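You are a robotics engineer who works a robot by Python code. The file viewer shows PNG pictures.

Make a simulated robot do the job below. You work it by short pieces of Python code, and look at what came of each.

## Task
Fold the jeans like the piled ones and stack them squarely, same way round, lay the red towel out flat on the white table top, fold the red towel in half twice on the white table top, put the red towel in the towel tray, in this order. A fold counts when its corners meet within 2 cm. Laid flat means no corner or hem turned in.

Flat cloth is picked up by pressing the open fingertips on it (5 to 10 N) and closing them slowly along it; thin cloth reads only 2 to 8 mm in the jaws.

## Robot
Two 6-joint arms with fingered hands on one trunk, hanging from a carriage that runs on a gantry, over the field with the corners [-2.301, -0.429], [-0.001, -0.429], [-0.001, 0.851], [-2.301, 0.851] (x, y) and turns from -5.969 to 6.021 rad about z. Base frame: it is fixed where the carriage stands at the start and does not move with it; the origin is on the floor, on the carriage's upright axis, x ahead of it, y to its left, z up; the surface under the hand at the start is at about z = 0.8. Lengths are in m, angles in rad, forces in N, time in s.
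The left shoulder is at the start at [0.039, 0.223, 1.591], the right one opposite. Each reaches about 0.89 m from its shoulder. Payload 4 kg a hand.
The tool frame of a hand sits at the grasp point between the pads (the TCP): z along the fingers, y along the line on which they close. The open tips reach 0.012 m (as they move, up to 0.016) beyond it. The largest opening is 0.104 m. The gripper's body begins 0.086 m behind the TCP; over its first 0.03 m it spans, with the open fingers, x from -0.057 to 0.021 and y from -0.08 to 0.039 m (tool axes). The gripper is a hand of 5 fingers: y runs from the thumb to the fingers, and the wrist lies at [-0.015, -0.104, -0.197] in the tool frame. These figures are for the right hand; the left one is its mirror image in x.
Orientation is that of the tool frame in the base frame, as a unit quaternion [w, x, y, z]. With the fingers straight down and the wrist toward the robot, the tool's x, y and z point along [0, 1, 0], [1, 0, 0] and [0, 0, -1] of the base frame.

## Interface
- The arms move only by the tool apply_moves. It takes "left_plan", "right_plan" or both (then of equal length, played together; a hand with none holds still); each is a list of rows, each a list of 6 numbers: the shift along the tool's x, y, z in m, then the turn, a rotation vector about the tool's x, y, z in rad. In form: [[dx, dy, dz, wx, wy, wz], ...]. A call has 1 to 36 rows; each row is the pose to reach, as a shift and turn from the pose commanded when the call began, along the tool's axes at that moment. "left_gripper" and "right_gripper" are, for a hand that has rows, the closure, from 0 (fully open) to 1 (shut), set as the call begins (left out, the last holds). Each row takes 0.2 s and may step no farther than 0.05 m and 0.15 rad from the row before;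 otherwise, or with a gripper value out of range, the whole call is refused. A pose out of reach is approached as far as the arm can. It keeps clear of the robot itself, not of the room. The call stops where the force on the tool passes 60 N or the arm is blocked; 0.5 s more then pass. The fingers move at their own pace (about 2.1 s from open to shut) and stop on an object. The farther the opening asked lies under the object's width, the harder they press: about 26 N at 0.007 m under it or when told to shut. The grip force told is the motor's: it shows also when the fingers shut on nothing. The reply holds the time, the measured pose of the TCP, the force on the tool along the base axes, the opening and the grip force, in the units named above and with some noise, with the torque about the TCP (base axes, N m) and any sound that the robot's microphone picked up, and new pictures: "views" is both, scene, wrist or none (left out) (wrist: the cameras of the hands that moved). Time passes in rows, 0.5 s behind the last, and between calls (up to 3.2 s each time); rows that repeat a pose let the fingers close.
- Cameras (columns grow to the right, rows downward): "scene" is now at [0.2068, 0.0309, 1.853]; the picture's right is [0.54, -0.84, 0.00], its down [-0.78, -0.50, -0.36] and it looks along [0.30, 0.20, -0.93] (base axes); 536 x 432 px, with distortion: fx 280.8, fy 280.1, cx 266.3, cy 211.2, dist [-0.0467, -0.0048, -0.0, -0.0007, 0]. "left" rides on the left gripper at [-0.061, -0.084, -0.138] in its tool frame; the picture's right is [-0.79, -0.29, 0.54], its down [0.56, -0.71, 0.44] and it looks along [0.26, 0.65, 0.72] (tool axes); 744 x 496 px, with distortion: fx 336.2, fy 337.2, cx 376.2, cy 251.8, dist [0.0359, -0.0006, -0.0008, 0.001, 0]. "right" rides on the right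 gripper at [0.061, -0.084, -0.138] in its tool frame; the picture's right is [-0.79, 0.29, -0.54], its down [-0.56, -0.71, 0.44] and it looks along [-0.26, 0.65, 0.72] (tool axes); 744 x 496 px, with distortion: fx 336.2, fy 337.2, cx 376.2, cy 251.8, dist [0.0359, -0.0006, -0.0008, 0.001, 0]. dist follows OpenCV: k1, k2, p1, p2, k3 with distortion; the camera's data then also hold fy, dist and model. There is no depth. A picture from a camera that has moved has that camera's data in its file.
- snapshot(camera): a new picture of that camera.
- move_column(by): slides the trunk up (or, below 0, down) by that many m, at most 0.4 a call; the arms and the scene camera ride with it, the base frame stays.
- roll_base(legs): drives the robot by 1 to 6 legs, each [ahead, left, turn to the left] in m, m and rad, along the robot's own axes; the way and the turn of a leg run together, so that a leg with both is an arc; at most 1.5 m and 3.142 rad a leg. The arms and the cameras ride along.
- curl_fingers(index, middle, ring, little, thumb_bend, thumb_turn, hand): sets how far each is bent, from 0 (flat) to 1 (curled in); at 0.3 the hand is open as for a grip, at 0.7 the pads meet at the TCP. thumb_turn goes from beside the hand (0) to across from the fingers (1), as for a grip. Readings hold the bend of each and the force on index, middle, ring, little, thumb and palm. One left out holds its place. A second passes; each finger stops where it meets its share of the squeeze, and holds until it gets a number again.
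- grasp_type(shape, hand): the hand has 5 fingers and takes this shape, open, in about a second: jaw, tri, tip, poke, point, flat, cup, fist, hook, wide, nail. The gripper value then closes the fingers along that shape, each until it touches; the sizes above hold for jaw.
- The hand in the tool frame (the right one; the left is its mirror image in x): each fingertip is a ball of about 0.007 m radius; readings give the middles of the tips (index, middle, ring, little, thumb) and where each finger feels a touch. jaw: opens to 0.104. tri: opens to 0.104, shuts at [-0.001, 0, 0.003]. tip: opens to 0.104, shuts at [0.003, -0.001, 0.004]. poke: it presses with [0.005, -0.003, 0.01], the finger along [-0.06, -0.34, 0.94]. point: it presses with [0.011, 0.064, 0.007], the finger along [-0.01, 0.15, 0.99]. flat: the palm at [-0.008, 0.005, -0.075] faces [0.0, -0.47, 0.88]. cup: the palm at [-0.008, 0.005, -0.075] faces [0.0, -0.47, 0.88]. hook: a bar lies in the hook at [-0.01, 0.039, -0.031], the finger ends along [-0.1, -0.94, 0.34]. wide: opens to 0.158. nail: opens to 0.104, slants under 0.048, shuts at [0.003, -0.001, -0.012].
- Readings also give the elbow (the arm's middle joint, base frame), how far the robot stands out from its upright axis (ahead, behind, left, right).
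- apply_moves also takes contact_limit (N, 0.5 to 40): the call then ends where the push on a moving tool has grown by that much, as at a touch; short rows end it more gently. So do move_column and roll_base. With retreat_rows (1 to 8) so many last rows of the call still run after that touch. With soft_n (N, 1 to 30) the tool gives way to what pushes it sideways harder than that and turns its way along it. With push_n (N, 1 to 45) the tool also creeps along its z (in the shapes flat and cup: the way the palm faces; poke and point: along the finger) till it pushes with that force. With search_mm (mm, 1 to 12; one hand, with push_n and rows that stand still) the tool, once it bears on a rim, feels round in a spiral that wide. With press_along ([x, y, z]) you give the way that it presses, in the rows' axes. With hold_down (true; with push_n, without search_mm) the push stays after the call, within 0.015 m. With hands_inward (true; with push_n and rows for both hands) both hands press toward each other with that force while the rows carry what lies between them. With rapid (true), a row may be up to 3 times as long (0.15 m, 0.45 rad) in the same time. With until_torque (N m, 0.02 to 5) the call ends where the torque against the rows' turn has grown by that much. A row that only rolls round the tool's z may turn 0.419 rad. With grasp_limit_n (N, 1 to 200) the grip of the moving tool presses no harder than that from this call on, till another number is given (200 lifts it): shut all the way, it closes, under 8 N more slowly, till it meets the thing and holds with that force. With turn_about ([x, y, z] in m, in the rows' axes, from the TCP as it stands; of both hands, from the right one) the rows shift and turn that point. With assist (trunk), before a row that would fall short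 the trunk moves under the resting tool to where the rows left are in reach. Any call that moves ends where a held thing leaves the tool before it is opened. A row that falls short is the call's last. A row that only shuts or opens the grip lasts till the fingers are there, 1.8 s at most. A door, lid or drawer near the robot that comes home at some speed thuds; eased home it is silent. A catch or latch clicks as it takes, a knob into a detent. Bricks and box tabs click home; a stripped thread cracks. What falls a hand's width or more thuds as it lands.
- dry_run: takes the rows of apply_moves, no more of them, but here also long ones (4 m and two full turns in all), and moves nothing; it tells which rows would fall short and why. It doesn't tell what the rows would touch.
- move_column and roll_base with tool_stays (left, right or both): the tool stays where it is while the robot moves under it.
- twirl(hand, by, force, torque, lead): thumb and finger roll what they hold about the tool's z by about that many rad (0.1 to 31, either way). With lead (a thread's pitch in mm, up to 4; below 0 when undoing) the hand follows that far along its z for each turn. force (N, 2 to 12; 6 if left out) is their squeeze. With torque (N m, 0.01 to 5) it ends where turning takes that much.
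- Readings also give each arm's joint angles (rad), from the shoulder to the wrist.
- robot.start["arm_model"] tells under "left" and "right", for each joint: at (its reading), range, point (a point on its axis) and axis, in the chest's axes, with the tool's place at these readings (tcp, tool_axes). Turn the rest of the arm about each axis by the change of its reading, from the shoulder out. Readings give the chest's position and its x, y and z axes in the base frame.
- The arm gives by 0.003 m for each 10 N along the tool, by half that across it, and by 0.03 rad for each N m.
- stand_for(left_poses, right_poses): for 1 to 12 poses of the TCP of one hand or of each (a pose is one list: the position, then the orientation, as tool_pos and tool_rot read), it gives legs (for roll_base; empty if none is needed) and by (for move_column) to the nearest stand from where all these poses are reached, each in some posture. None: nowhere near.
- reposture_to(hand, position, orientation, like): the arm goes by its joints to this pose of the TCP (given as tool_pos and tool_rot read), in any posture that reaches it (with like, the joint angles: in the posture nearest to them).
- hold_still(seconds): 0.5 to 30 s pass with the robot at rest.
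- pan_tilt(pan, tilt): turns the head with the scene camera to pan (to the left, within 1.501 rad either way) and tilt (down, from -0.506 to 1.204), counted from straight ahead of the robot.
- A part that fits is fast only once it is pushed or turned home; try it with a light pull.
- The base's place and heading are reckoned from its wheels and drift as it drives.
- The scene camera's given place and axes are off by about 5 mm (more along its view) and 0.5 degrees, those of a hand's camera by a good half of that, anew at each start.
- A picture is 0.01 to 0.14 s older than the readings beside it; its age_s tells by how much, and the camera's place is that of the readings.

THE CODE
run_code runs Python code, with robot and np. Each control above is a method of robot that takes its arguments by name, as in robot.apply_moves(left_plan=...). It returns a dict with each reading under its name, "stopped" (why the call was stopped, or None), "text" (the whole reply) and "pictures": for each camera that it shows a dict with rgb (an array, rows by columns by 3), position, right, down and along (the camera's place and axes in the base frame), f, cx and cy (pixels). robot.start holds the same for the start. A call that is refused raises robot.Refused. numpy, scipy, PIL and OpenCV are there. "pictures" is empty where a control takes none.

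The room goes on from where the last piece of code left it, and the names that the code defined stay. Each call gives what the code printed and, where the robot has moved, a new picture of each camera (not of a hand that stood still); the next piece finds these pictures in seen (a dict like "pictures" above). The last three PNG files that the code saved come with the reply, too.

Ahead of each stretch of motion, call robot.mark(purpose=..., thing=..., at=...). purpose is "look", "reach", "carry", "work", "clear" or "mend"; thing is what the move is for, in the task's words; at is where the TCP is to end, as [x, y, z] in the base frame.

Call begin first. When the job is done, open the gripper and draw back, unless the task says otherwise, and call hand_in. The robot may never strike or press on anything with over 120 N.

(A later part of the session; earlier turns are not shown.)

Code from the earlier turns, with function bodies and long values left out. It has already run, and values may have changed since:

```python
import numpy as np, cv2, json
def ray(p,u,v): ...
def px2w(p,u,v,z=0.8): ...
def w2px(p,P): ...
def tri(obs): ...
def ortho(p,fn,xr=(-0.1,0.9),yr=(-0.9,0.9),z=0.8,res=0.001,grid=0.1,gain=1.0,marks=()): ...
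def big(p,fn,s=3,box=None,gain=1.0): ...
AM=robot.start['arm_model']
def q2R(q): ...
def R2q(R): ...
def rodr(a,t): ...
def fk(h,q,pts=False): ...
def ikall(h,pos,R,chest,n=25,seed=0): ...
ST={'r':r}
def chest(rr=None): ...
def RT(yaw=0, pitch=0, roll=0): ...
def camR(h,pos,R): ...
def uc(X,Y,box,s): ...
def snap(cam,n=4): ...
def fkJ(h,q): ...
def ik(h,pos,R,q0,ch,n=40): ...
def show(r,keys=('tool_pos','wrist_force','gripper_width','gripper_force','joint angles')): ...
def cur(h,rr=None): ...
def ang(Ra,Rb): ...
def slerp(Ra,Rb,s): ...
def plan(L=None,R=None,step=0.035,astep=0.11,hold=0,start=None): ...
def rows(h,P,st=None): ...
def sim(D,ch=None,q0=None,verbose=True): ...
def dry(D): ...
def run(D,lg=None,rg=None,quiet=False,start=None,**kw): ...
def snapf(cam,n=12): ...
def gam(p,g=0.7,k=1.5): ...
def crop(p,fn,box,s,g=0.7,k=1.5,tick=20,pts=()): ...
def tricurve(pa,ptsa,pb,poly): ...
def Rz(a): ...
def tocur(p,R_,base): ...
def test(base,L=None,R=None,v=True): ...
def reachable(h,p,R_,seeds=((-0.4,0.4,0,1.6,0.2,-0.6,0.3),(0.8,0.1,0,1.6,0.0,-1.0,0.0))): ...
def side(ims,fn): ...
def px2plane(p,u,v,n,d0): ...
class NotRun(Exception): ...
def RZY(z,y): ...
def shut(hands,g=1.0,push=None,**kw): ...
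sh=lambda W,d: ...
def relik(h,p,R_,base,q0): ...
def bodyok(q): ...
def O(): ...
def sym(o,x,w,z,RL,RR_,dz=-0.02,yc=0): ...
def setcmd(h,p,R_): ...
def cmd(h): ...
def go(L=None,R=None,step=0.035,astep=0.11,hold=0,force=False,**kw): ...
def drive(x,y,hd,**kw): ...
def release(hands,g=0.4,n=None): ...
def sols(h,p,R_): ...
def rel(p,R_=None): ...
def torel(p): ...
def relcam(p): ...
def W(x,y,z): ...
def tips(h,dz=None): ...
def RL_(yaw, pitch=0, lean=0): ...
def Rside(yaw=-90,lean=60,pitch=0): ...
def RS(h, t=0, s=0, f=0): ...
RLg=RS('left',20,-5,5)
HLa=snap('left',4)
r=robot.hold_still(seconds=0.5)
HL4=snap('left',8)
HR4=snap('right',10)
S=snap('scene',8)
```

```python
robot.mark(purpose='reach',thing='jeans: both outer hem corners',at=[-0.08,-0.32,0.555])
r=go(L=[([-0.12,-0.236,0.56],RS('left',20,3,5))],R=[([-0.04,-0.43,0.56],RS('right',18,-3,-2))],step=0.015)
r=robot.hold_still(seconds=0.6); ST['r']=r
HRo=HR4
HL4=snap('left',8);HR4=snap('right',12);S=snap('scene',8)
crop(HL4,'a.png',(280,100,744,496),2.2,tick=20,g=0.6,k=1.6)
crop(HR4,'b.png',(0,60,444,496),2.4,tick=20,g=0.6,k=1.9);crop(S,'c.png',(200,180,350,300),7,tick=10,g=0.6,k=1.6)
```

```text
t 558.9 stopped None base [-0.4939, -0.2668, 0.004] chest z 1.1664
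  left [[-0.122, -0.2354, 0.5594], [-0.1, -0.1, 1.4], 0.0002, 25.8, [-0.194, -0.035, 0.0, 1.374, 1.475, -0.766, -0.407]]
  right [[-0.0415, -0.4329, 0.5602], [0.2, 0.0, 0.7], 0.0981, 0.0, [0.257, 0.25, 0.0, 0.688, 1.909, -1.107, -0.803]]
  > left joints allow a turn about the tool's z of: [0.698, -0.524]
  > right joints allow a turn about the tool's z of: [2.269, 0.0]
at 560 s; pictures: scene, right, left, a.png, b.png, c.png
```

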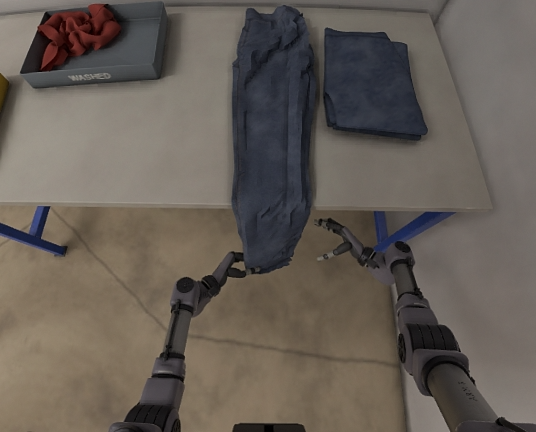

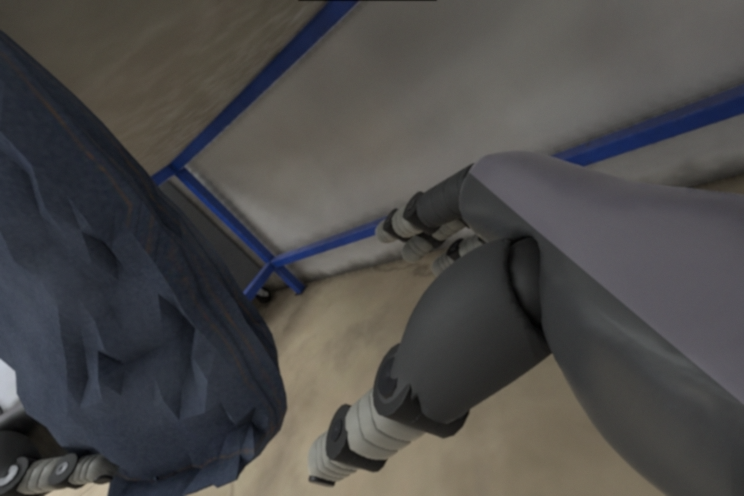

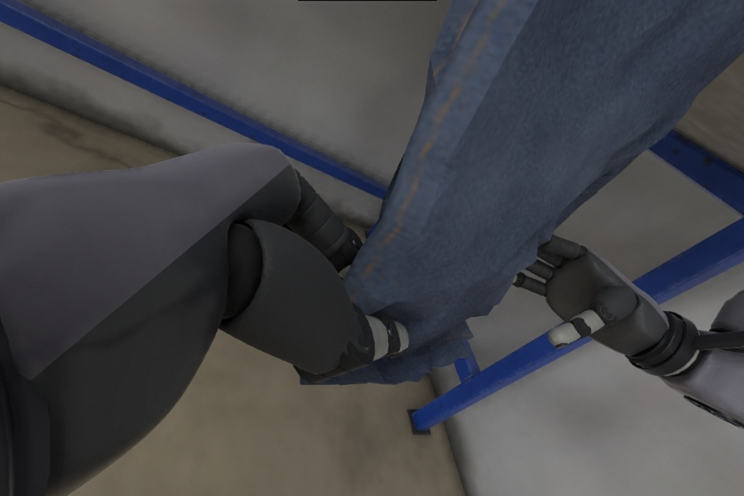

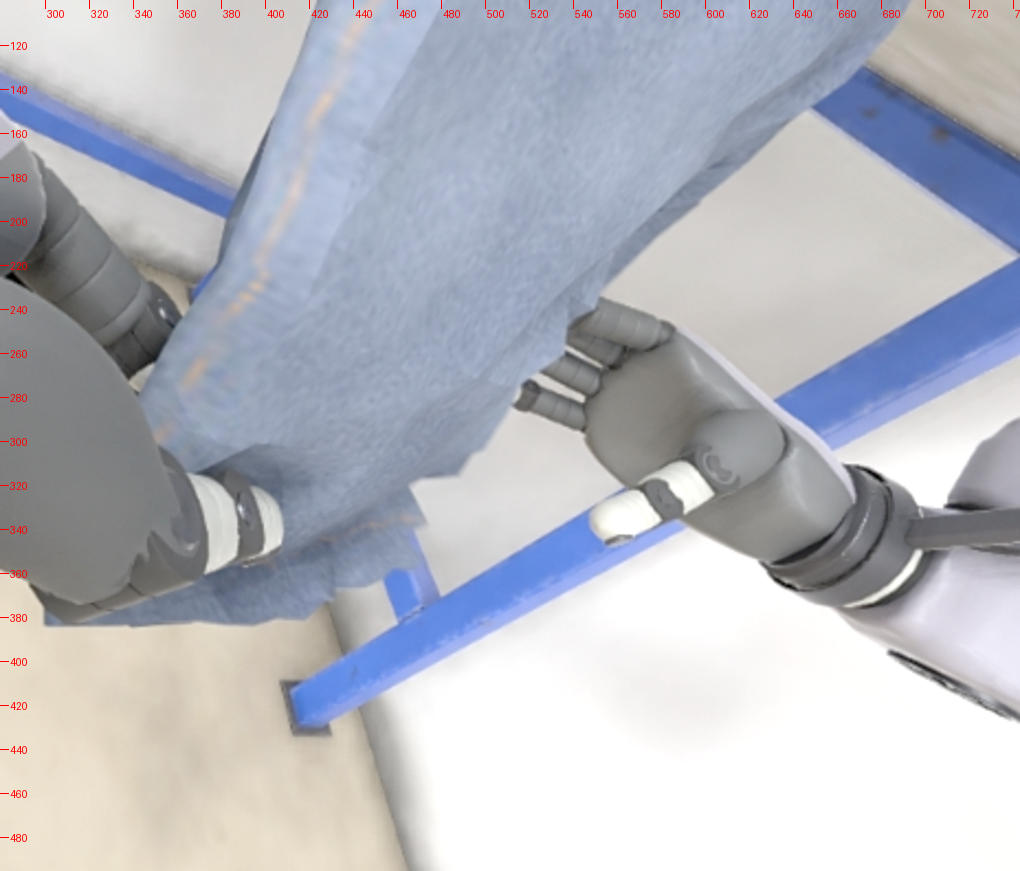

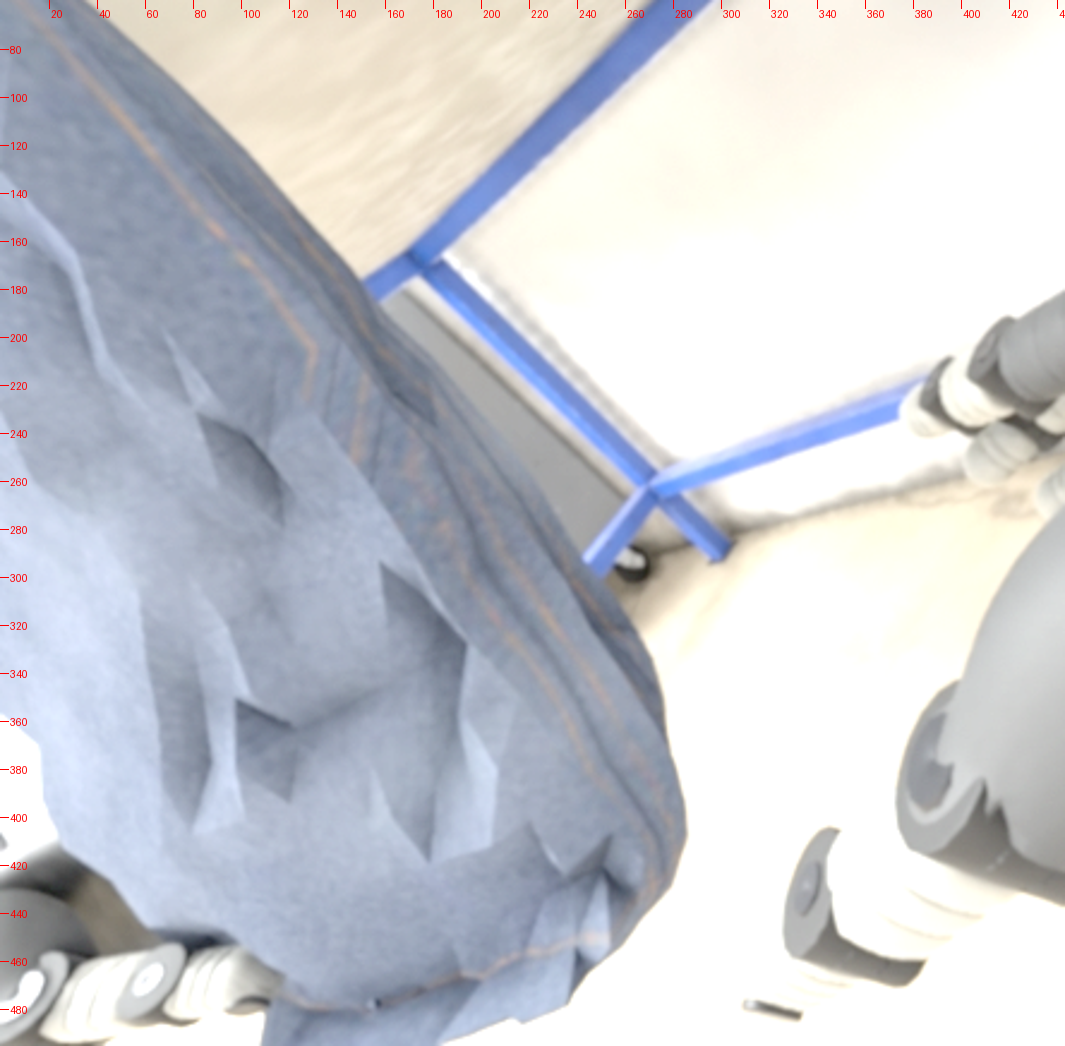

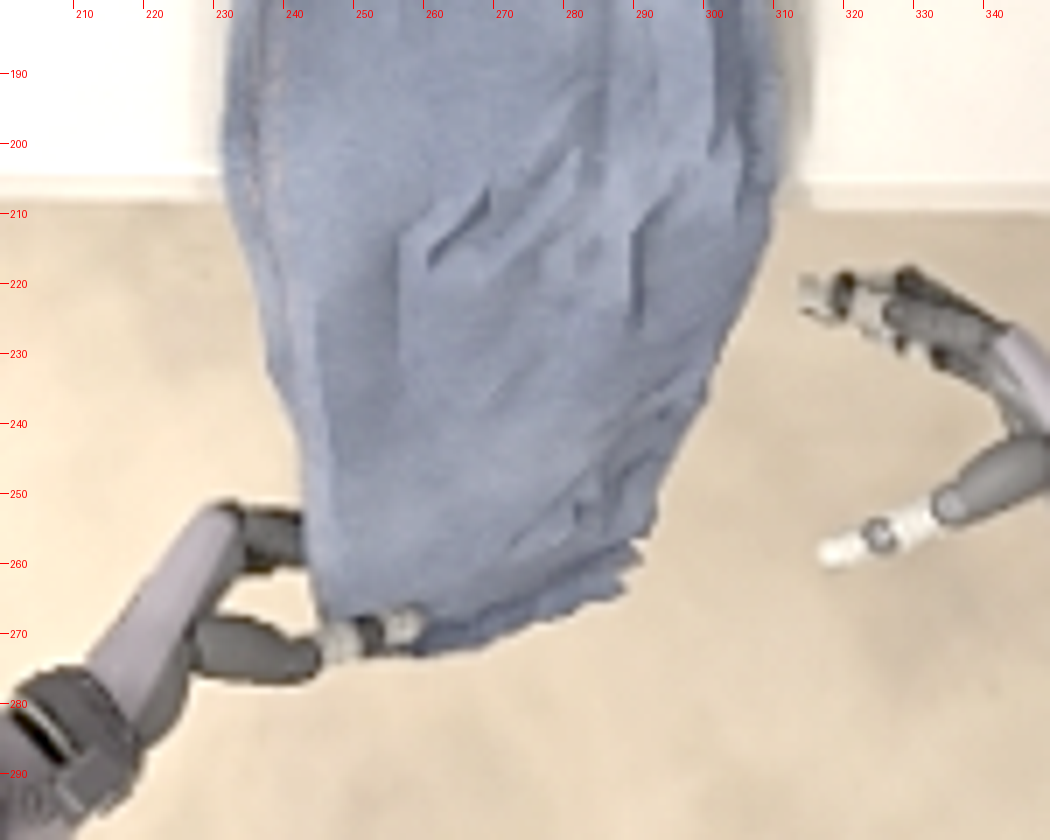

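```python
print(np.round(HR4['position'],3))
for n,(u,v) in dict(front=(285,405),fseam=(272,425),rear=(274,343),rear2=(258,318),rearup=(150,185),frontup=(128,205)).items():
    print(n,[px2plane(HR4,u,v,[1,0,0],x).round(3).tolist() for x in(-0.06,-0.04,-0.02,0.0,0.02)])
for o in [[(HR4,236,478),(HL4,474,338)],[(HR4,236,478),(S,291,260)],[(HR4,253,409),(HL4,490,315)],[(HR4,236,478),(HL4,458,358)],[(HR4,217,485),(HL4,458,358)]]:
    X,e=tri(o); print([x[1:] for x in o],X.round(3),np.round(e,4))
```

```text
[-0.126 -0.546  0.656]
front [[-0.06, -0.304, 0.498], [-0.04, -0.23, 0.45], [-0.02, -0.157, 0.402], [0.0, -0.083, 0.353], [0.02, -0.01, 0.305]]
fseam [[-0.06, -0.227, 0.45], [-0.04, -0.13, 0.387], [-0.02, -0.033, 0.325], [0.0, 0.064, 0.262], [0.02, 0.161, 0.199]]
rear [[-0.06, -0.381, 0.573], [-0.04, -0.331, 0.548], [-0.02, -0.281, 0.523], [0.0, -0.231, 0.498], [0.02, -0.18, 0.472]]
rear2 [[-0.06, -0.392, 0.593], [-0.04, -0.345, 0.574], [-0.02, -0.298, 0.555], [0.0, -0.251, 0.536], [0.02, -0.204, 0.517]]
rearup [[-0.06, -0.418, 0.665], [-0.04, -0.378, 0.667], [-0.02, -0.339, 0.67], [0.0, -0.3, 0.673], [0.02, -0.261, 0.675]]
frontup [[-0.06, -0.393, 0.665], [-0.04, -0.347, 0.668], [-0.02, -0.301, 0.67], [0.0, -0.254, 0.673], [0.02, -0.208, 0.676]]
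[(236, 478), (474, 338)] [-0.109 -0.345  0.534] [0.007 0.007]
[(236, 478), (291, 260)] [-0.106 -0.346  0.533] [0.009 0.009]
[(253, 409), (490, 315)] [-0.087 -0.358  0.55 ] [0.001 0.001]
[(236, 478), (458, 358)] [-0.114 -0.334  0.524] [0. 0.]
[(217, 485), (458, 358)] [-0.119 -0.327  0.529] [0.002 0.002]
at 560 s; pictures: none, as the robot has not moved
```

```python
RRg=RS('right',20,0,-7)
r=go(R=[([-0.056,-0.385,0.558],RRg),([-0.056,-0.298,0.552],RRg)],step=0.018,quiet=True)
HRa=snap('right',4)
r=go(R=[([-0.075,-0.30,0.553],RRg),([-0.098,-0.312,0.556],RS('right',20,3,-3))],rg=0.74,step=0.005,hold=1)
HL4=snap('left',8);HR4=snap('right',10);S=snap('scene',8)
crop(HL4,'a.png',(280,100,744,496),2.2,tick=20,g=0.6,k=1.6)
side([crop(HRa,None,(160,60,520,496),2,tick=20,g=0.6,k=1.8),crop(HR4,None,(160,60,520,496),2,tick=20,g=0.6,k=1.8)],'b.png');crop(S,'c.png',(200,180,350,300),7,tick=10,g=0.6,k=1.6)
```

```text
t 564.9 stopped None base [-0.4939, -0.2668, 0.004] chest z 1.1664
  left [[-0.1217, -0.2352, 0.5594], [0.0, 0.5, 1.8], 0.0002, 25.9, [-0.192, -0.035, 0.0, 1.372, 1.475, -0.768, -0.408]]
  right [[-0.0993, -0.3154, 0.5553], [0.5, 0.4, 0.4], 0.0168, 0.7, [-0.049, 0.03, 0.0, 1.216, 1.511, -0.906, -0.447]]
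  > right joints allow a turn about the tool's z of: [2.618, -0.524]
at 565 s; pictures: scene, right, a.png, b.png, c.png
```

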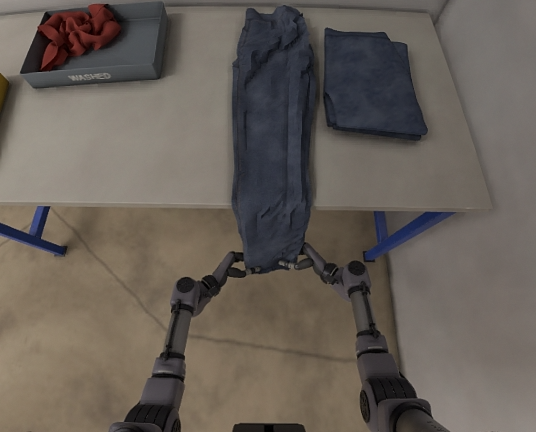

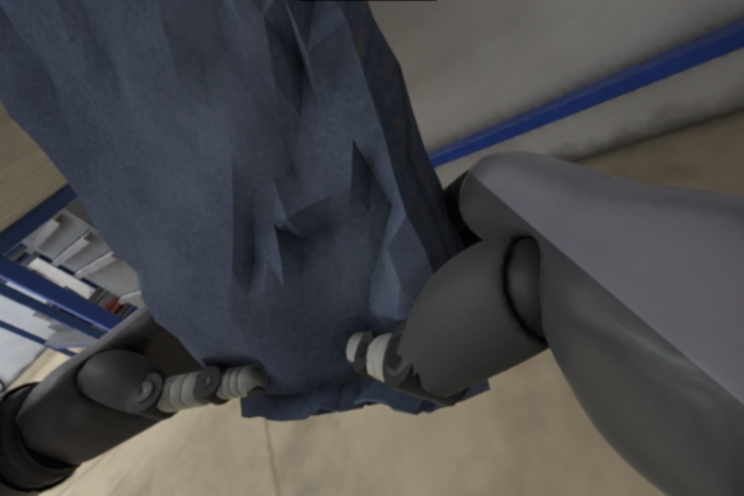

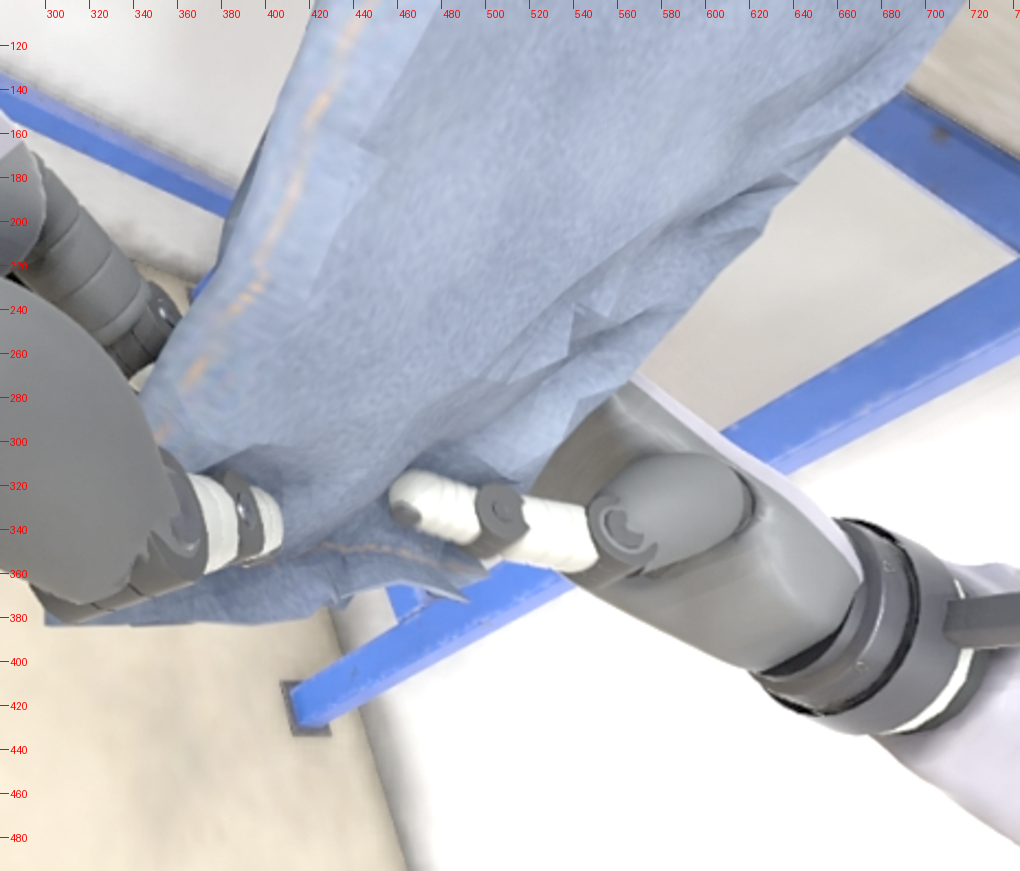

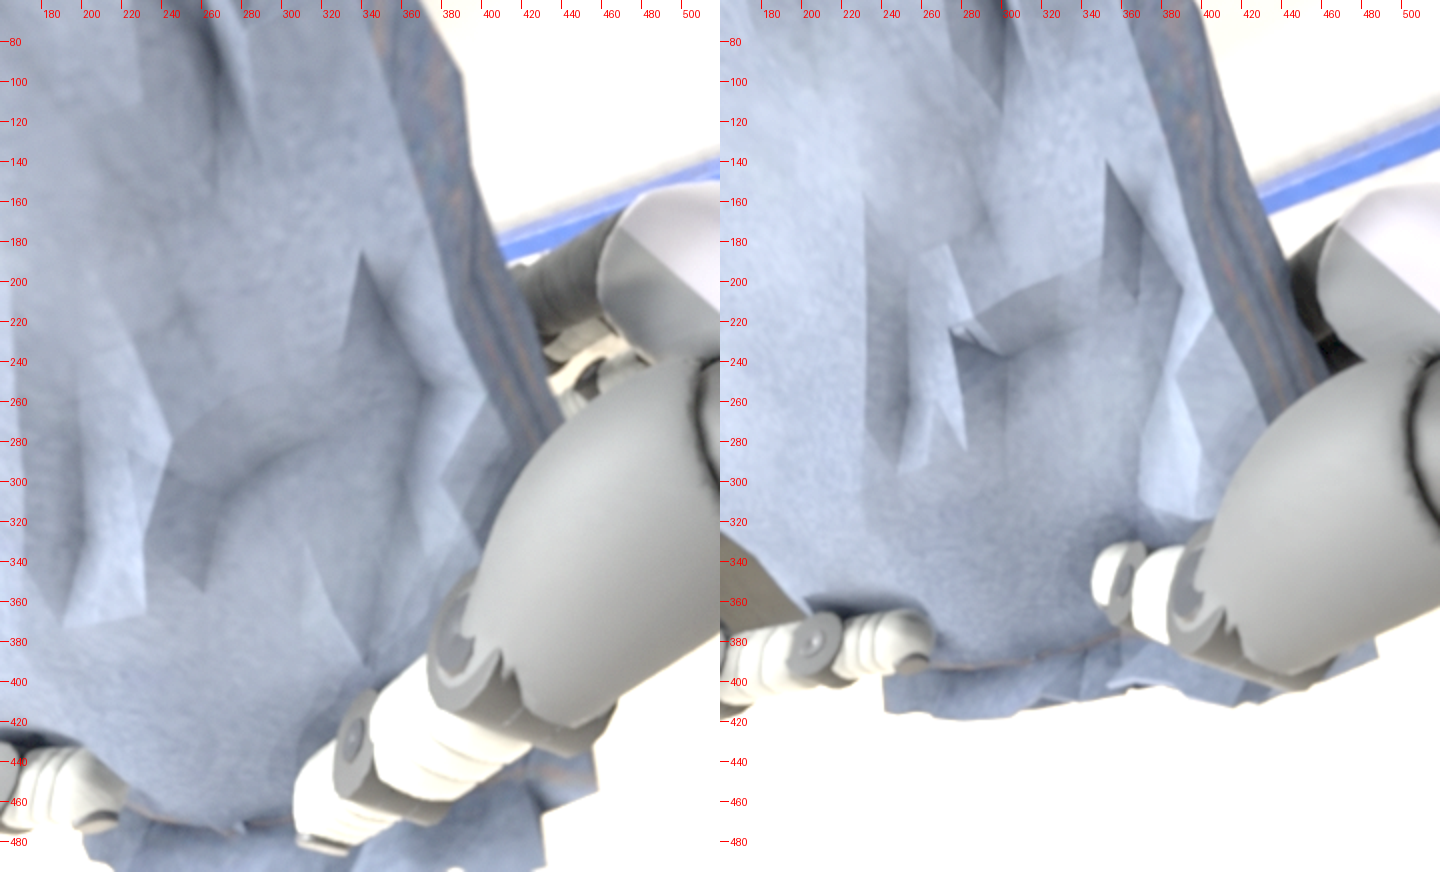

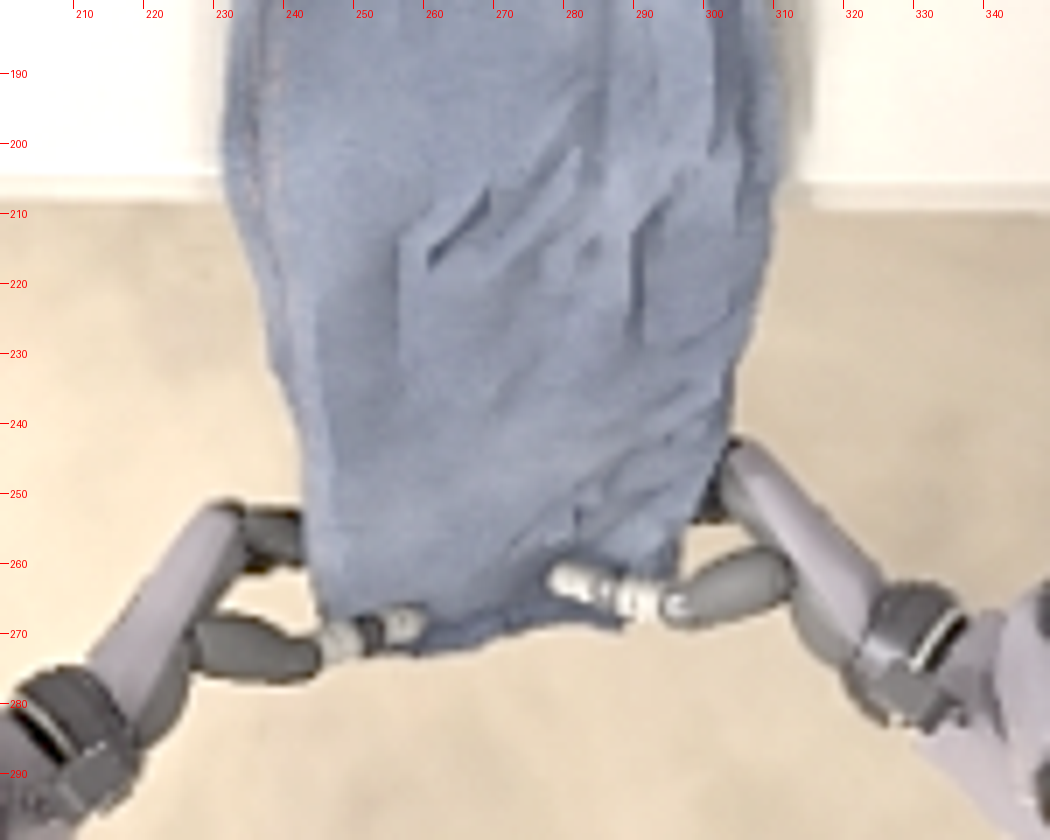

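```python
r=go(R=[([-0.106,-0.321,0.557],RS('right',20,3,0))],step=0.005,quiet=True)
r=shut(['right']); r=robot.hold_still(seconds=0.5); ST['r']=r; show(r)
robot.mark(purpose='carry',thing='jeans by the hems',at=[-0.2,-0.235,0.90])
D=plan([([-0.2,-0.235,0.66],RS('left',25,15,5)),([-0.215,-0.235,0.76],RS('left',32,15,8))],[([-0.195,-0.325,0.66],RS('right',25,15,5)),([-0.21,-0.325,0.76],RS('right',32,15,8))]); sim(D); print(dry(D)[:400])
```

```text
t 568.2 stopped None base [-0.4939, -0.2668, 0.004] chest z 1.1664
  left [[-0.1216, -0.2352, 0.5594], [1.3, 0.1, 0.5], 0.0002, 26.0, [-0.192, -0.035, 0.0, 1.372, 1.475, -0.768, -0.408]]
  right [[-0.1076, -0.3235, 0.5559], [-0.3, -0.1, 0.2], 0.0051, 26.3, [-0.101, 0.042, 0.0, 1.272, 1.534, -0.866, -0.436]]
 sim left n 7 maxdq 0.21 end [-0.61 -0.4   0.    2.42  0.48 -1.38  0.21] min|q5| 0.80 bad [(6, 0.049)]
 sim right n 7 maxdq 0.24 end [-0.6  -0.35  0.    2.43  0.56 -1.32  0.35] min|q5| 0.86 bad []
left hand would fall short: row 4, 5, 6, 7 (row 4: the arm would meet the robot's body; short by 0.015 m and 0.017 rad; another posture of the arm reaches the last pose; with assist the robot looks for a place from which the rows are in reach)
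right hand would fall short: row 6, 7 (row 6: the arm would meet the robot's body; short by 0.028 m and 0.035 rad; another posture of the arm reaches the la
at 568 s; pictures: scene, right
```

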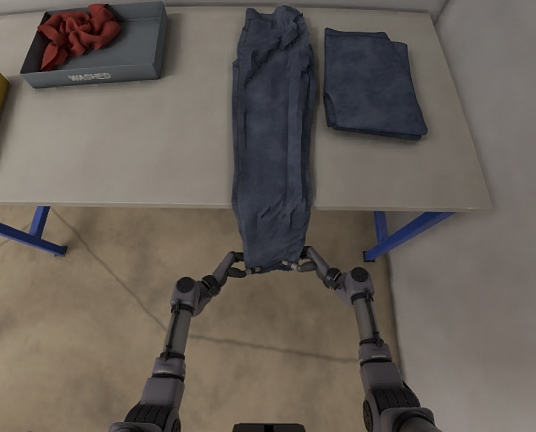

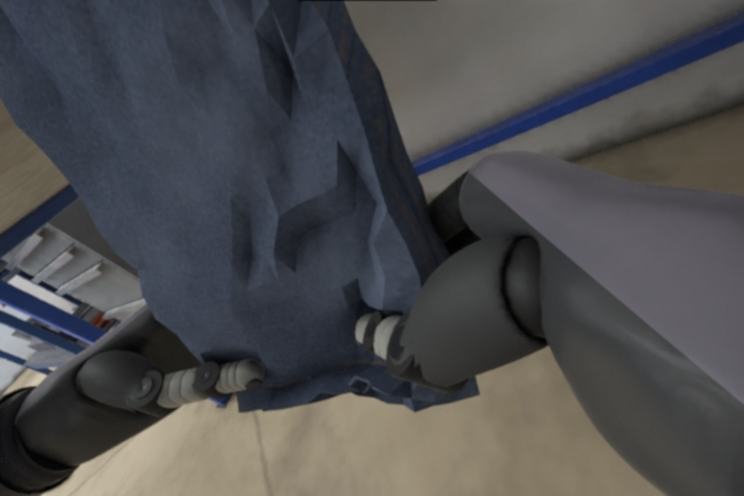

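```python
for t,s in ((8,25),(8,40),(12,30)):
    L=[([-0.19,-0.228,0.63],RS('left',t+2,s/2,0)),([-0.235,-0.222,0.76],RS('left',t,s,0))];R=[([-0.185,-0.318,0.63],RS('right',t+2,s/2,0)),([-0.23,-0.313,0.76],RS('right',t,s,0))]
    D=plan(L,R); sim(D); print(t,s,dry(D).split('\n')[0][:250])
```

```text
sim left n 7 maxdq 0.18 end [-0.65 -0.05  0.    2.31  1.07 -1.12  0.57] min|q5| 0.82 bad []
 sim right n 7 maxdq 0.18 end [-0.64 -0.04  0.    2.31  1.08 -1.11  0.59] min|q5| 0.88 bad []
8 25 every row is in reach
 sim left n 8 maxdq 0.19 end [-0.6  -0.1   0.    2.34  0.92 -1.32  0.87] min|q5| 0.82 bad []
 sim right n 8 maxdq 0.19 end [-0.59 -0.09  0.    2.34  0.92 -1.31  0.89] min|q5| 0.88 bad []
8 40 every row is in reach
 sim left n 7 maxdq 0.18 end [-0.62 -0.1   0.    2.35  0.94 -1.26  0.68] min|q5| 0.82 bad []
 sim right n 7 maxdq 0.19 end [-0.61 -0.09  0.    2.34  0.94 -1.25  0.69] min|q5| 0.88 bad []
12 30 every row is in reach
at 568 s; pictures: scene
```

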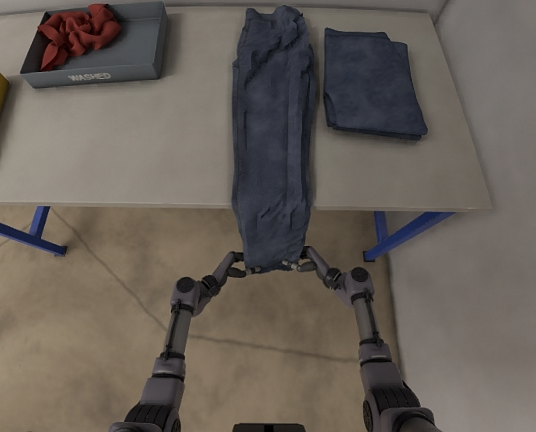

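```python
r=go(L=[([-0.19,-0.228,0.63],RS('left',10,18,0)),([-0.24,-0.222,0.76],RS('left',8,38,0))],R=[([-0.18,-0.317,0.63],RS('right',10,18,0)),([-0.23,-0.312,0.76],RS('right',8,38,0))],step=0.03,quiet=True)
r=robot.move_column(by=0.30); ST['r']=r; show(r)
HL4=snap('left',6);HR4=snap('right',6);S=snap('scene',8)
crop(HL4,'a.png',(200,0,744,496),2,tick=40,g=0.6,k=1.6)
crop(HR4,'b.png',(0,0,544,496),2,tick=40,g=0.6,k=1.8);crop(S,'c.png',(180,40,370,320),4,tick=20,g=0.6,k=1.6)
```

```text
t 574.9 stopped None base [-0.4939, -0.2668, 0.004] chest z 1.4662
  left [[-0.2413, -0.2238, 1.0596], [1.2, -3.5, -2.1], 0.0002, 26.1, [-0.627, -0.11, 0.0, 2.353, 0.918, -1.306, 0.838]]
  right [[-0.2311, -0.3139, 1.0592], [-0.2, 3.4, -0.4], 0.0035, 26.0, [-0.604, -0.084, 0.0, 2.337, 0.932, -1.288, 0.853]]
at 575 s; pictures: scene, right, left, a.png, b.png, c.png
```

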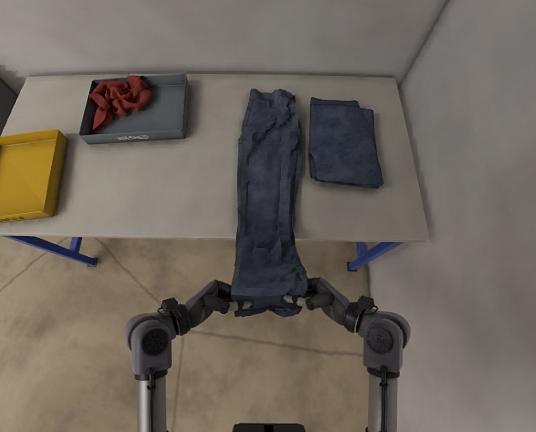

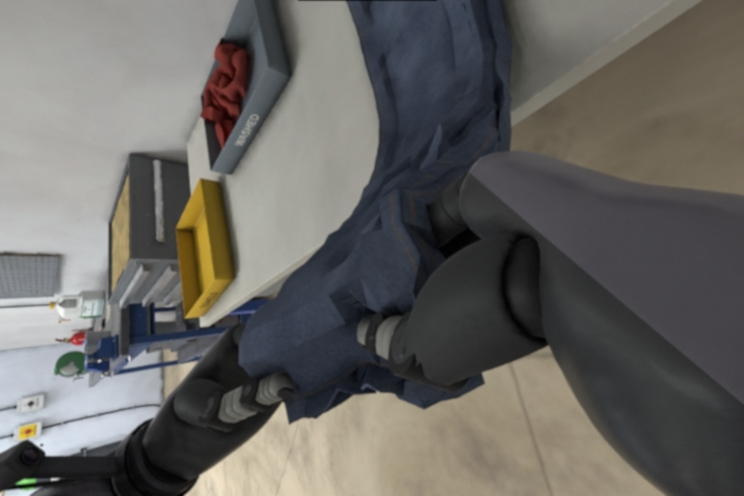

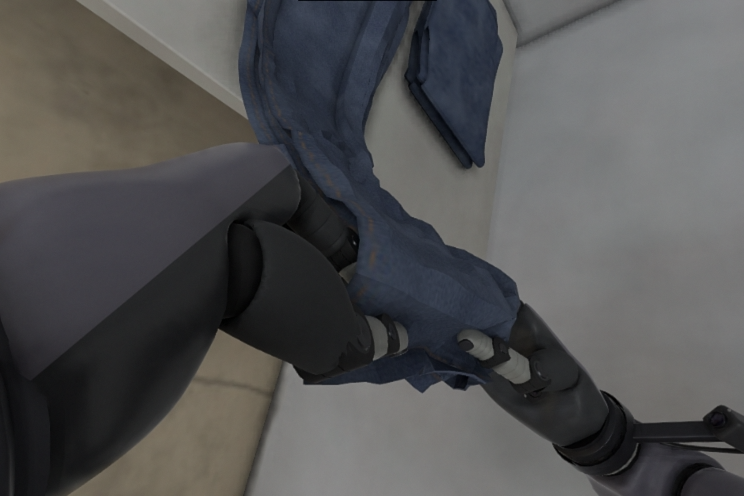

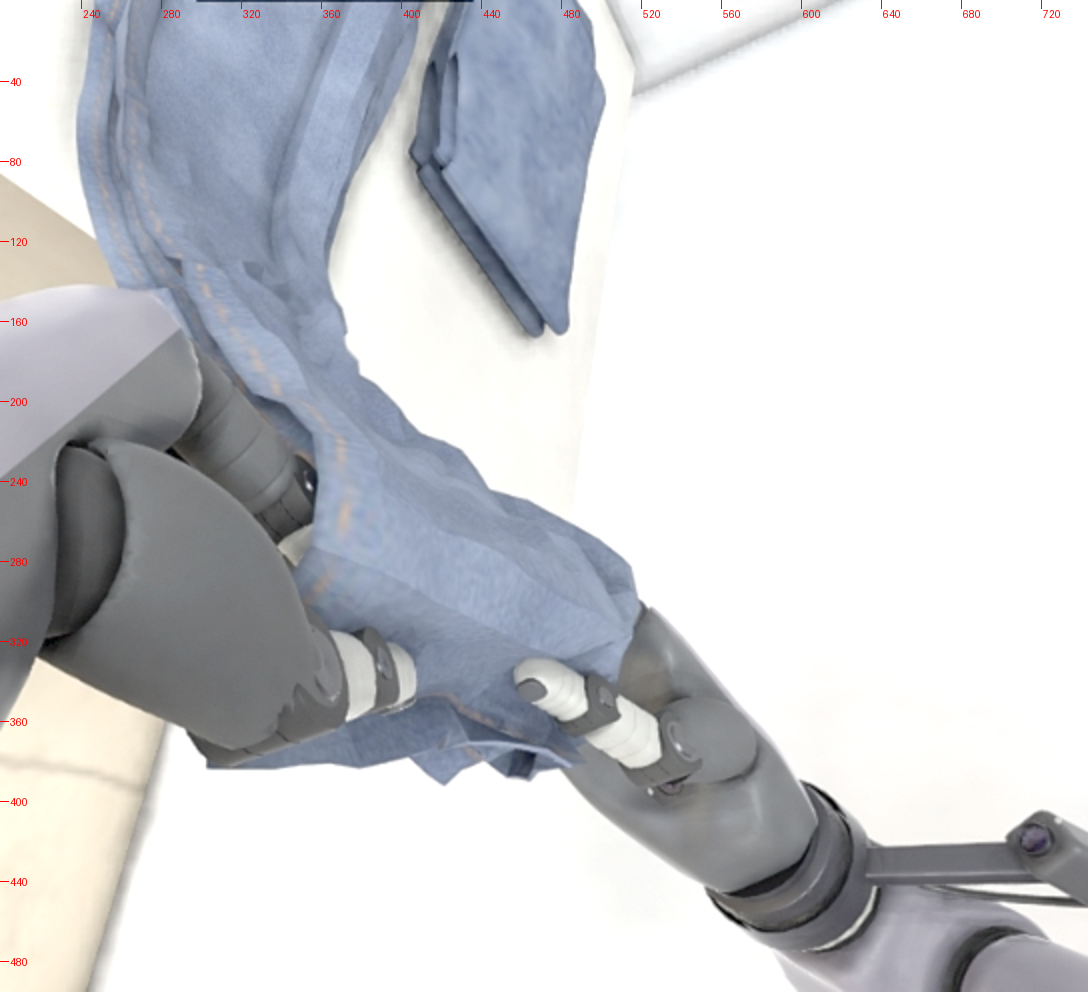

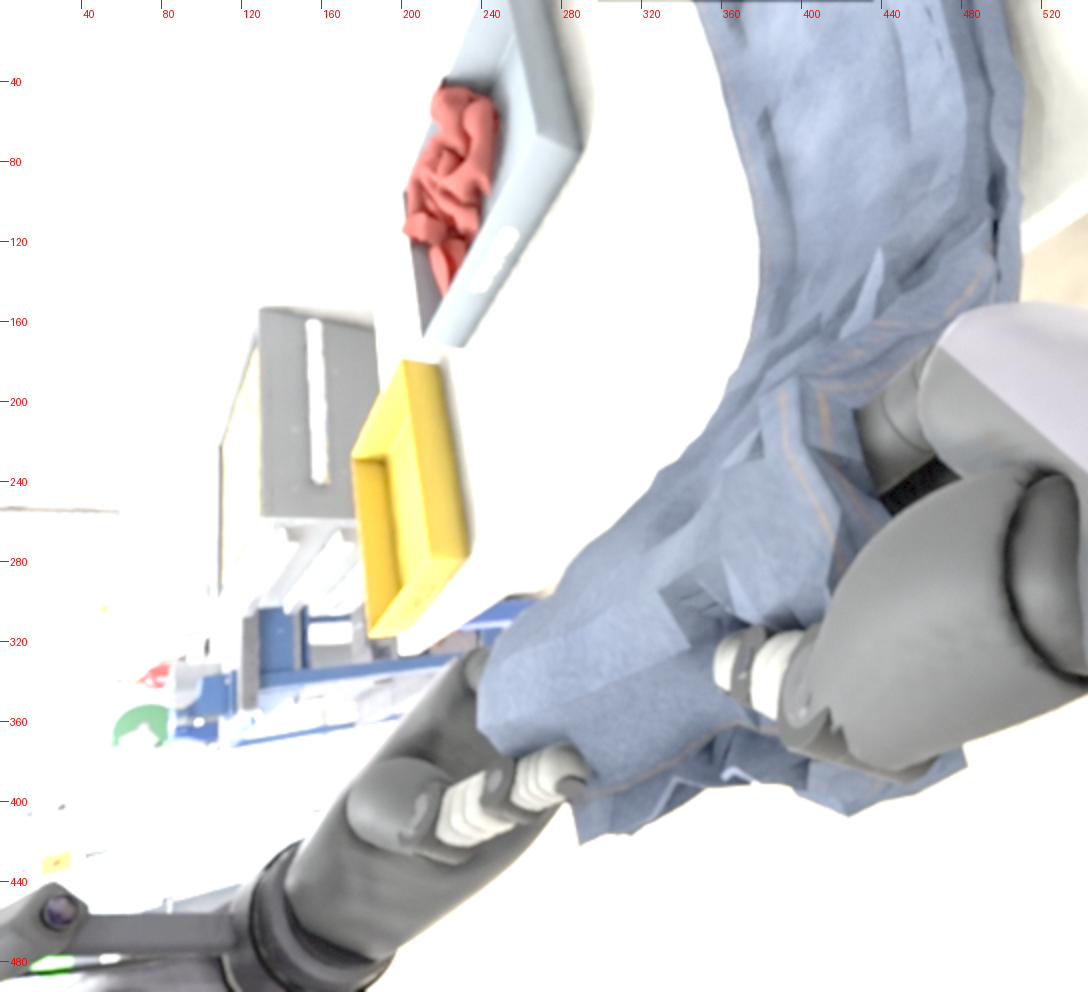

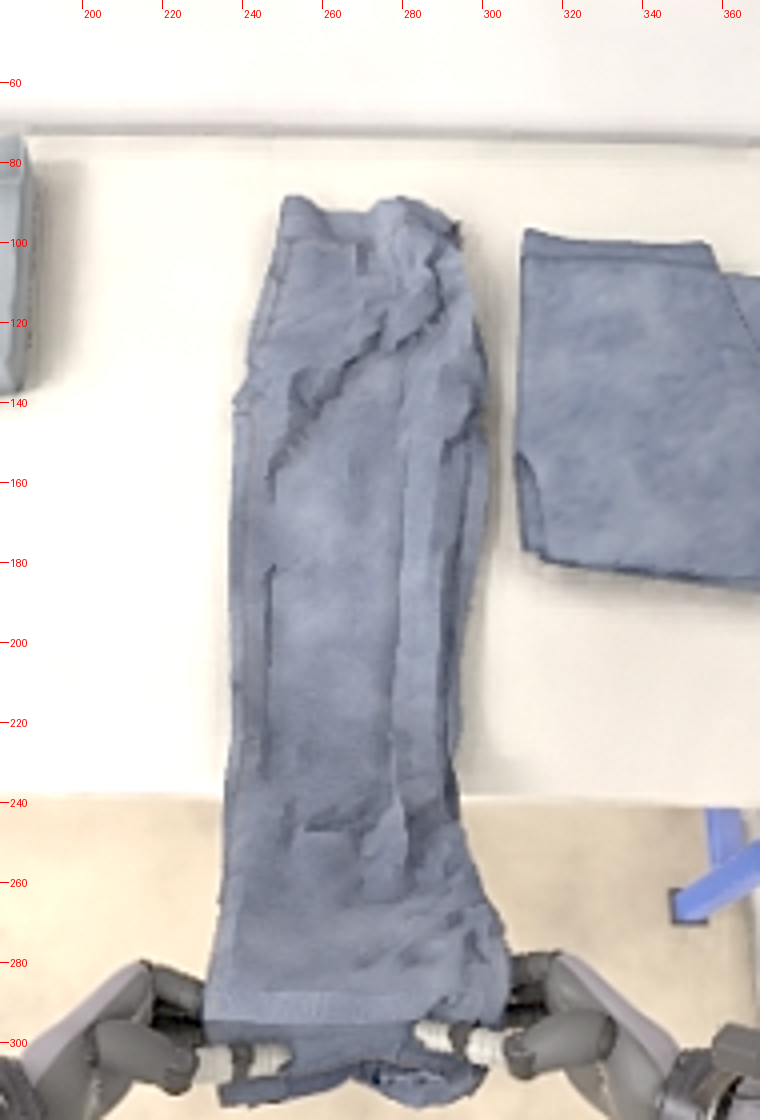

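```python
S=snap('scene',16)
crop(S,'a.png',(295,60,440,250),6,tick=10,g=0.6,k=1.6)
for n,(u,v,z) in dict(waistL=(310.5,96.7,0.83),waistR=(357,100,0.83),f2R=(374,108.5,0.835),crotch=(308,153,0.835),nearL=(309.5,177,0.835),nearR=(383,184.5,0.84),wallfar=(398,77,0.806),wallnear=(429,239,0.806),edge=(200,238,0.806)).items():
    print(n,px2w(S,u,v,z).round(3))
b=ST['r']['robot x, y, heading']
for z in (0.0,0.1,0.2):
  for x in (0.36,0.45):
    for t,s,f in ((8,30,0),(8,0,0),(8,-30,0),(30,0,30),(30,20,30)):
        out=[]
        for h,sg in (('left',1),('right',-1)):
            q,e=relik(h,np.array([x,sg*0.043,z]),RS(h,t,s,f),(0,0,0,0),(0.3,0.1,0,2.0,1.0,-1.2,0.6)); out.append((q.round(2).tolist(),round(e,3)))
        print(z,x,(t,s,f),out[0])
print(AM['left']['range'])
```

```text
waistL [ 0.581 -0.448  0.83 ]
waistR [ 0.566 -0.639  0.83 ]
f2R [ 0.519 -0.701  0.835]
crotch [ 0.304 -0.421  0.835]
nearL [ 0.203 -0.421  0.835]
nearR [ 0.172 -0.681  0.84 ]
wallfar [ 0.726 -0.852  0.806]
wallnear [-0.02  -0.829  0.806]
edge [-0.017 -0.041  0.806]
0.0 0.36 (8, 30, 0) ([0.62, -0.15, 0.0, 2.51, 1.03, -2.01, 2.09], 0.095)
0.0 0.36 (8, 0, 0) ([0.42, -0.4, 0.0, 2.51, 0.71, -2.01, 1.3], 0.133)
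0.0 0.36 (8, -30, 0) ([0.14, -0.3, 0.0, 2.51, 0.92, -1.5, 0.76], 0.152)
0.0 0.36 (30, 0, 30) ([1.55, -0.4, 0.0, 2.51, -1.86, -2.01, -0.17], 0.464)
0.0 0.36 (30, 20, 30) ([1.55, -0.4, 0.0, 2.51, -2.09, -2.01, -0.17], 0.481)
0.0 0.45 (8, 30, 0) ([0.7, -0.12, 0.0, 2.45, 0.94, -2.01, 1.89], 0.02)
0.0 0.45 (8, 0, 0) ([0.52, -0.19, 0.0, 2.51, 0.79, -1.74, 1.31], 0.004)
0.0 0.45 (8, -30, 0) ([0.36, -0.13, 0.0, 2.5, 0.95, -1.29, 0.76], 0.0)
0.0 0.45 (30, 0, 30) ([1.04, -0.4, 0.0, 2.51, -0.98, -2.01, 0.31], 0.34)
0.0 0.45 (30, 20, 30) ([1.12, -0.4, 0.0, 2.4, -0.85, -2.01, 0.65], 0.347)
0.1 0.36 (8, 30, 0) ([1.03, 0.04, 0.0, 2.51, 1.33, -2.01, 2.49], 0.061)
0.1 0.36 (8, 0, 0) ([0.87, -0.29, 0.0, 2.51, 0.81, -2.01, 1.71], 0.081)
0.1 0.36 (8, -30, 0) ([0.63, -0.35, 0.0, 2.51, 0.78, -1.78, 1.08], 0.129)
0.1 0.36 (30, 0, 30) ([1.75, -0.4, 0.0, 2.45, -1.88, -2.01, -0.08], 0.469)
0.1 0.36 (30, 20, 30) ([1.84, -0.4, 0.0, 2.15, -1.98, -2.01, -0.11], 0.505)
0.1 0.45 (8, 30, 0) ([1.01, -0.06, 0.0, 2.35, 1.09, -2.01, 2.13], 0.041)
0.1 0.45 (8, 0, 0) ([0.86, -0.16, 0.0, 2.46, 0.82, -1.88, 1.55], 0.0)
0.1 0.45 (8, -30, 0) ([0.68, -0.16, 0.0, 2.48, 0.85, -1.48, 1.01], 0.0)
0.1 0.45 (30, 0, 30) ([1.32, -0.4, 0.0, 2.32, -0.88, -2.01, 0.52], 0.313)
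0.1 0.45 (30, 20, 30) ([1.4, -0.4, 0.0, 2.24, -0.62, -2.01, 0.94], 0.33)
0.2 0.36 (8, 30, 0) ([1.37, 0.07, 0.0, 2.41, 1.44, -2.01, 2.63], 0.057)
0.2 0.36 (8, 0, 0) ([1.24, -0.11, 0.0, 2.51, 1.0, -2.01, 2.01], 0.039)
0.2 0.36 (8, -30, 0) ([1.06, -0.24, 0.0, 2.51, 0.78, -1.86, 1.37], 0.053)
0.2 0.36 (30, 0, 30) ([1.93, -0.4, 0.0, 2.15, -1.4, -2.01, 0.27], 0.444)
0.2 0.36 (30, 20, 30) ([2.05, -0.4, 0.0, 1.95, -1.4, -2.01, 0.44], 0.504)
0.2 0.45 (8, 30, 0) ([1.32, -0.02, 0.0, 2.15, 1.17, -2.01, 2.26], 0.048)
0.2 0.45 (8, 0, 0) ([1.18, -0.11, 0.0, 2.3, 0.88, -1.94, 1.72], 0.0)
0.2 0.45 (8, -30, 0) ([1.01, -0.14, 0.0, 2.37, 0.82, -1.58, 1.19], 0.0)
0.2 0.45 (30, 0, 30) ([1.54, -0.4, 0.0, 2.09, -0.5, -2.01, 0.91], 0.229)
0.2 0.45 (30, 20, 30) ([1.59, -0.4, 0.0, 2.16, 0.21, -2.01, 1.71], 0.289)
[[-1.15192, 2.96706], [-0.40143, 2.56563], [0.0, 0.0], [0.03491, 2.51327], [-2.86234, 2.86234], [-2.00713, 2.00713], [-3.00197, 3.00197]]
at 575 s; pictures: a.png
```

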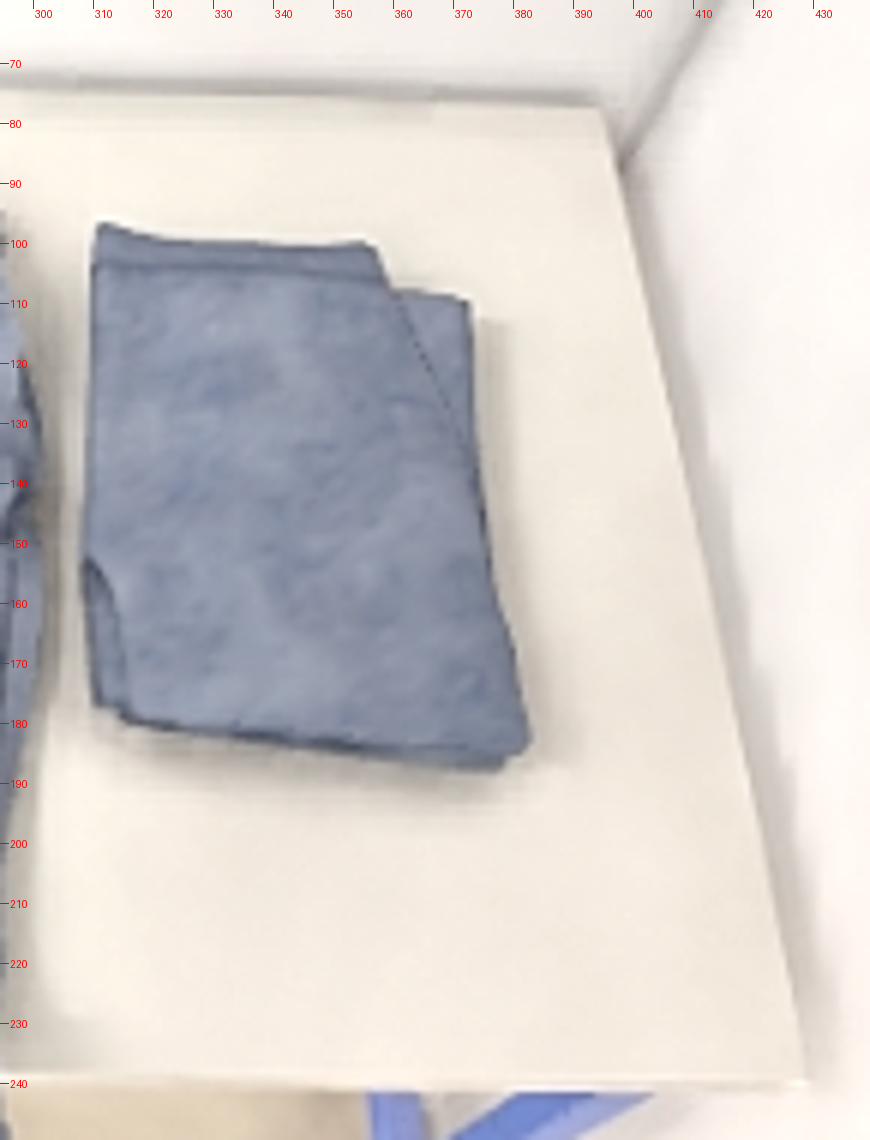

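```python
print('wall corner',[px2plane(S,u,v,[1,0,0],0.745).round(3) for u,v in ((414,61),(399,86))])
robot.mark(purpose='carry',thing='jeans by the hems',at=[0.03,-0.225,1.79])
r=robot.move_column(by=0.15); ST['r']=r
yl,yr=-0.225,-0.310
r=go(L=[([-0.09,yl,1.37],RS('left',8,30,0)),([0.02,yl,1.60],RS('left',8,15,0)),([0.04,yl,1.79],RS('left',8,5,0))],R=[([-0.083,yr,1.37],RS('right',8,30,0)),([0.026,yr,1.60],RS('right',8,15,0)),([0.046,yr,1.79],RS('right',8,5,0))],step=0.035)
r=robot.hold_still(seconds=1.0); ST['r']=r; show(r)
HL4=snap('left',6);HR4=snap('right',6);S=snap('scene',8)
crop(HL4,'a.png',(0,0,744,496),1.5,tick=40,g=0.6,k=1.6)
crop(HR4,'b.png',(0,0,744,496),1.5,tick=40,g=0.6,k=1.8);crop(S,'c.png',(150,0,400,280),4,tick=20,g=0.6,k=1.6)
```

```text
wall corner [array([ 0.745, -0.896,  0.877]), array([ 0.745, -0.891,  0.736])]
t 582.2 stopped None base [-0.494, -0.2668, 0.004] chest z 1.6161
  left [[0.0458, -0.2273, 1.7867], [-0.5, -0.1, -3.0], 0.0002, 25.7, [1.147, -0.101, 0.0, 2.019, 0.845, -1.794, 1.559]]
  right [[0.0479, -0.3108, 1.7869], [-1.2, -0.8, -2.1], 0.0034, 25.8, [1.147, -0.08, 0.0, 2.021, 0.859, -1.789, 1.564]]
  > left joints allow a turn about the tool's z of: [2.967, -0.349]
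  > right joints allow a turn about the tool's z of: [0.349, -2.967]
t 583.2 stopped None base [-0.4939, -0.2668, 0.004] chest z 1.6162
  left [[0.0459, -0.2273, 1.7868], [0.0, 0.1, -2.7], 0.0002, 26.2, [1.145, -0.101, 0.0, 2.021, 0.843, -1.791, 1.559]]
  right [[0.0481, -0.3108, 1.7873], [-0.1, -0.7, -3.2], 0.0034, 26.3, [1.145, -0.082, 0.0, 2.023, 0.857, -1.785, 1.564]]
at 584 s; pictures: scene, right, left, a.png, b.png, c.png
```

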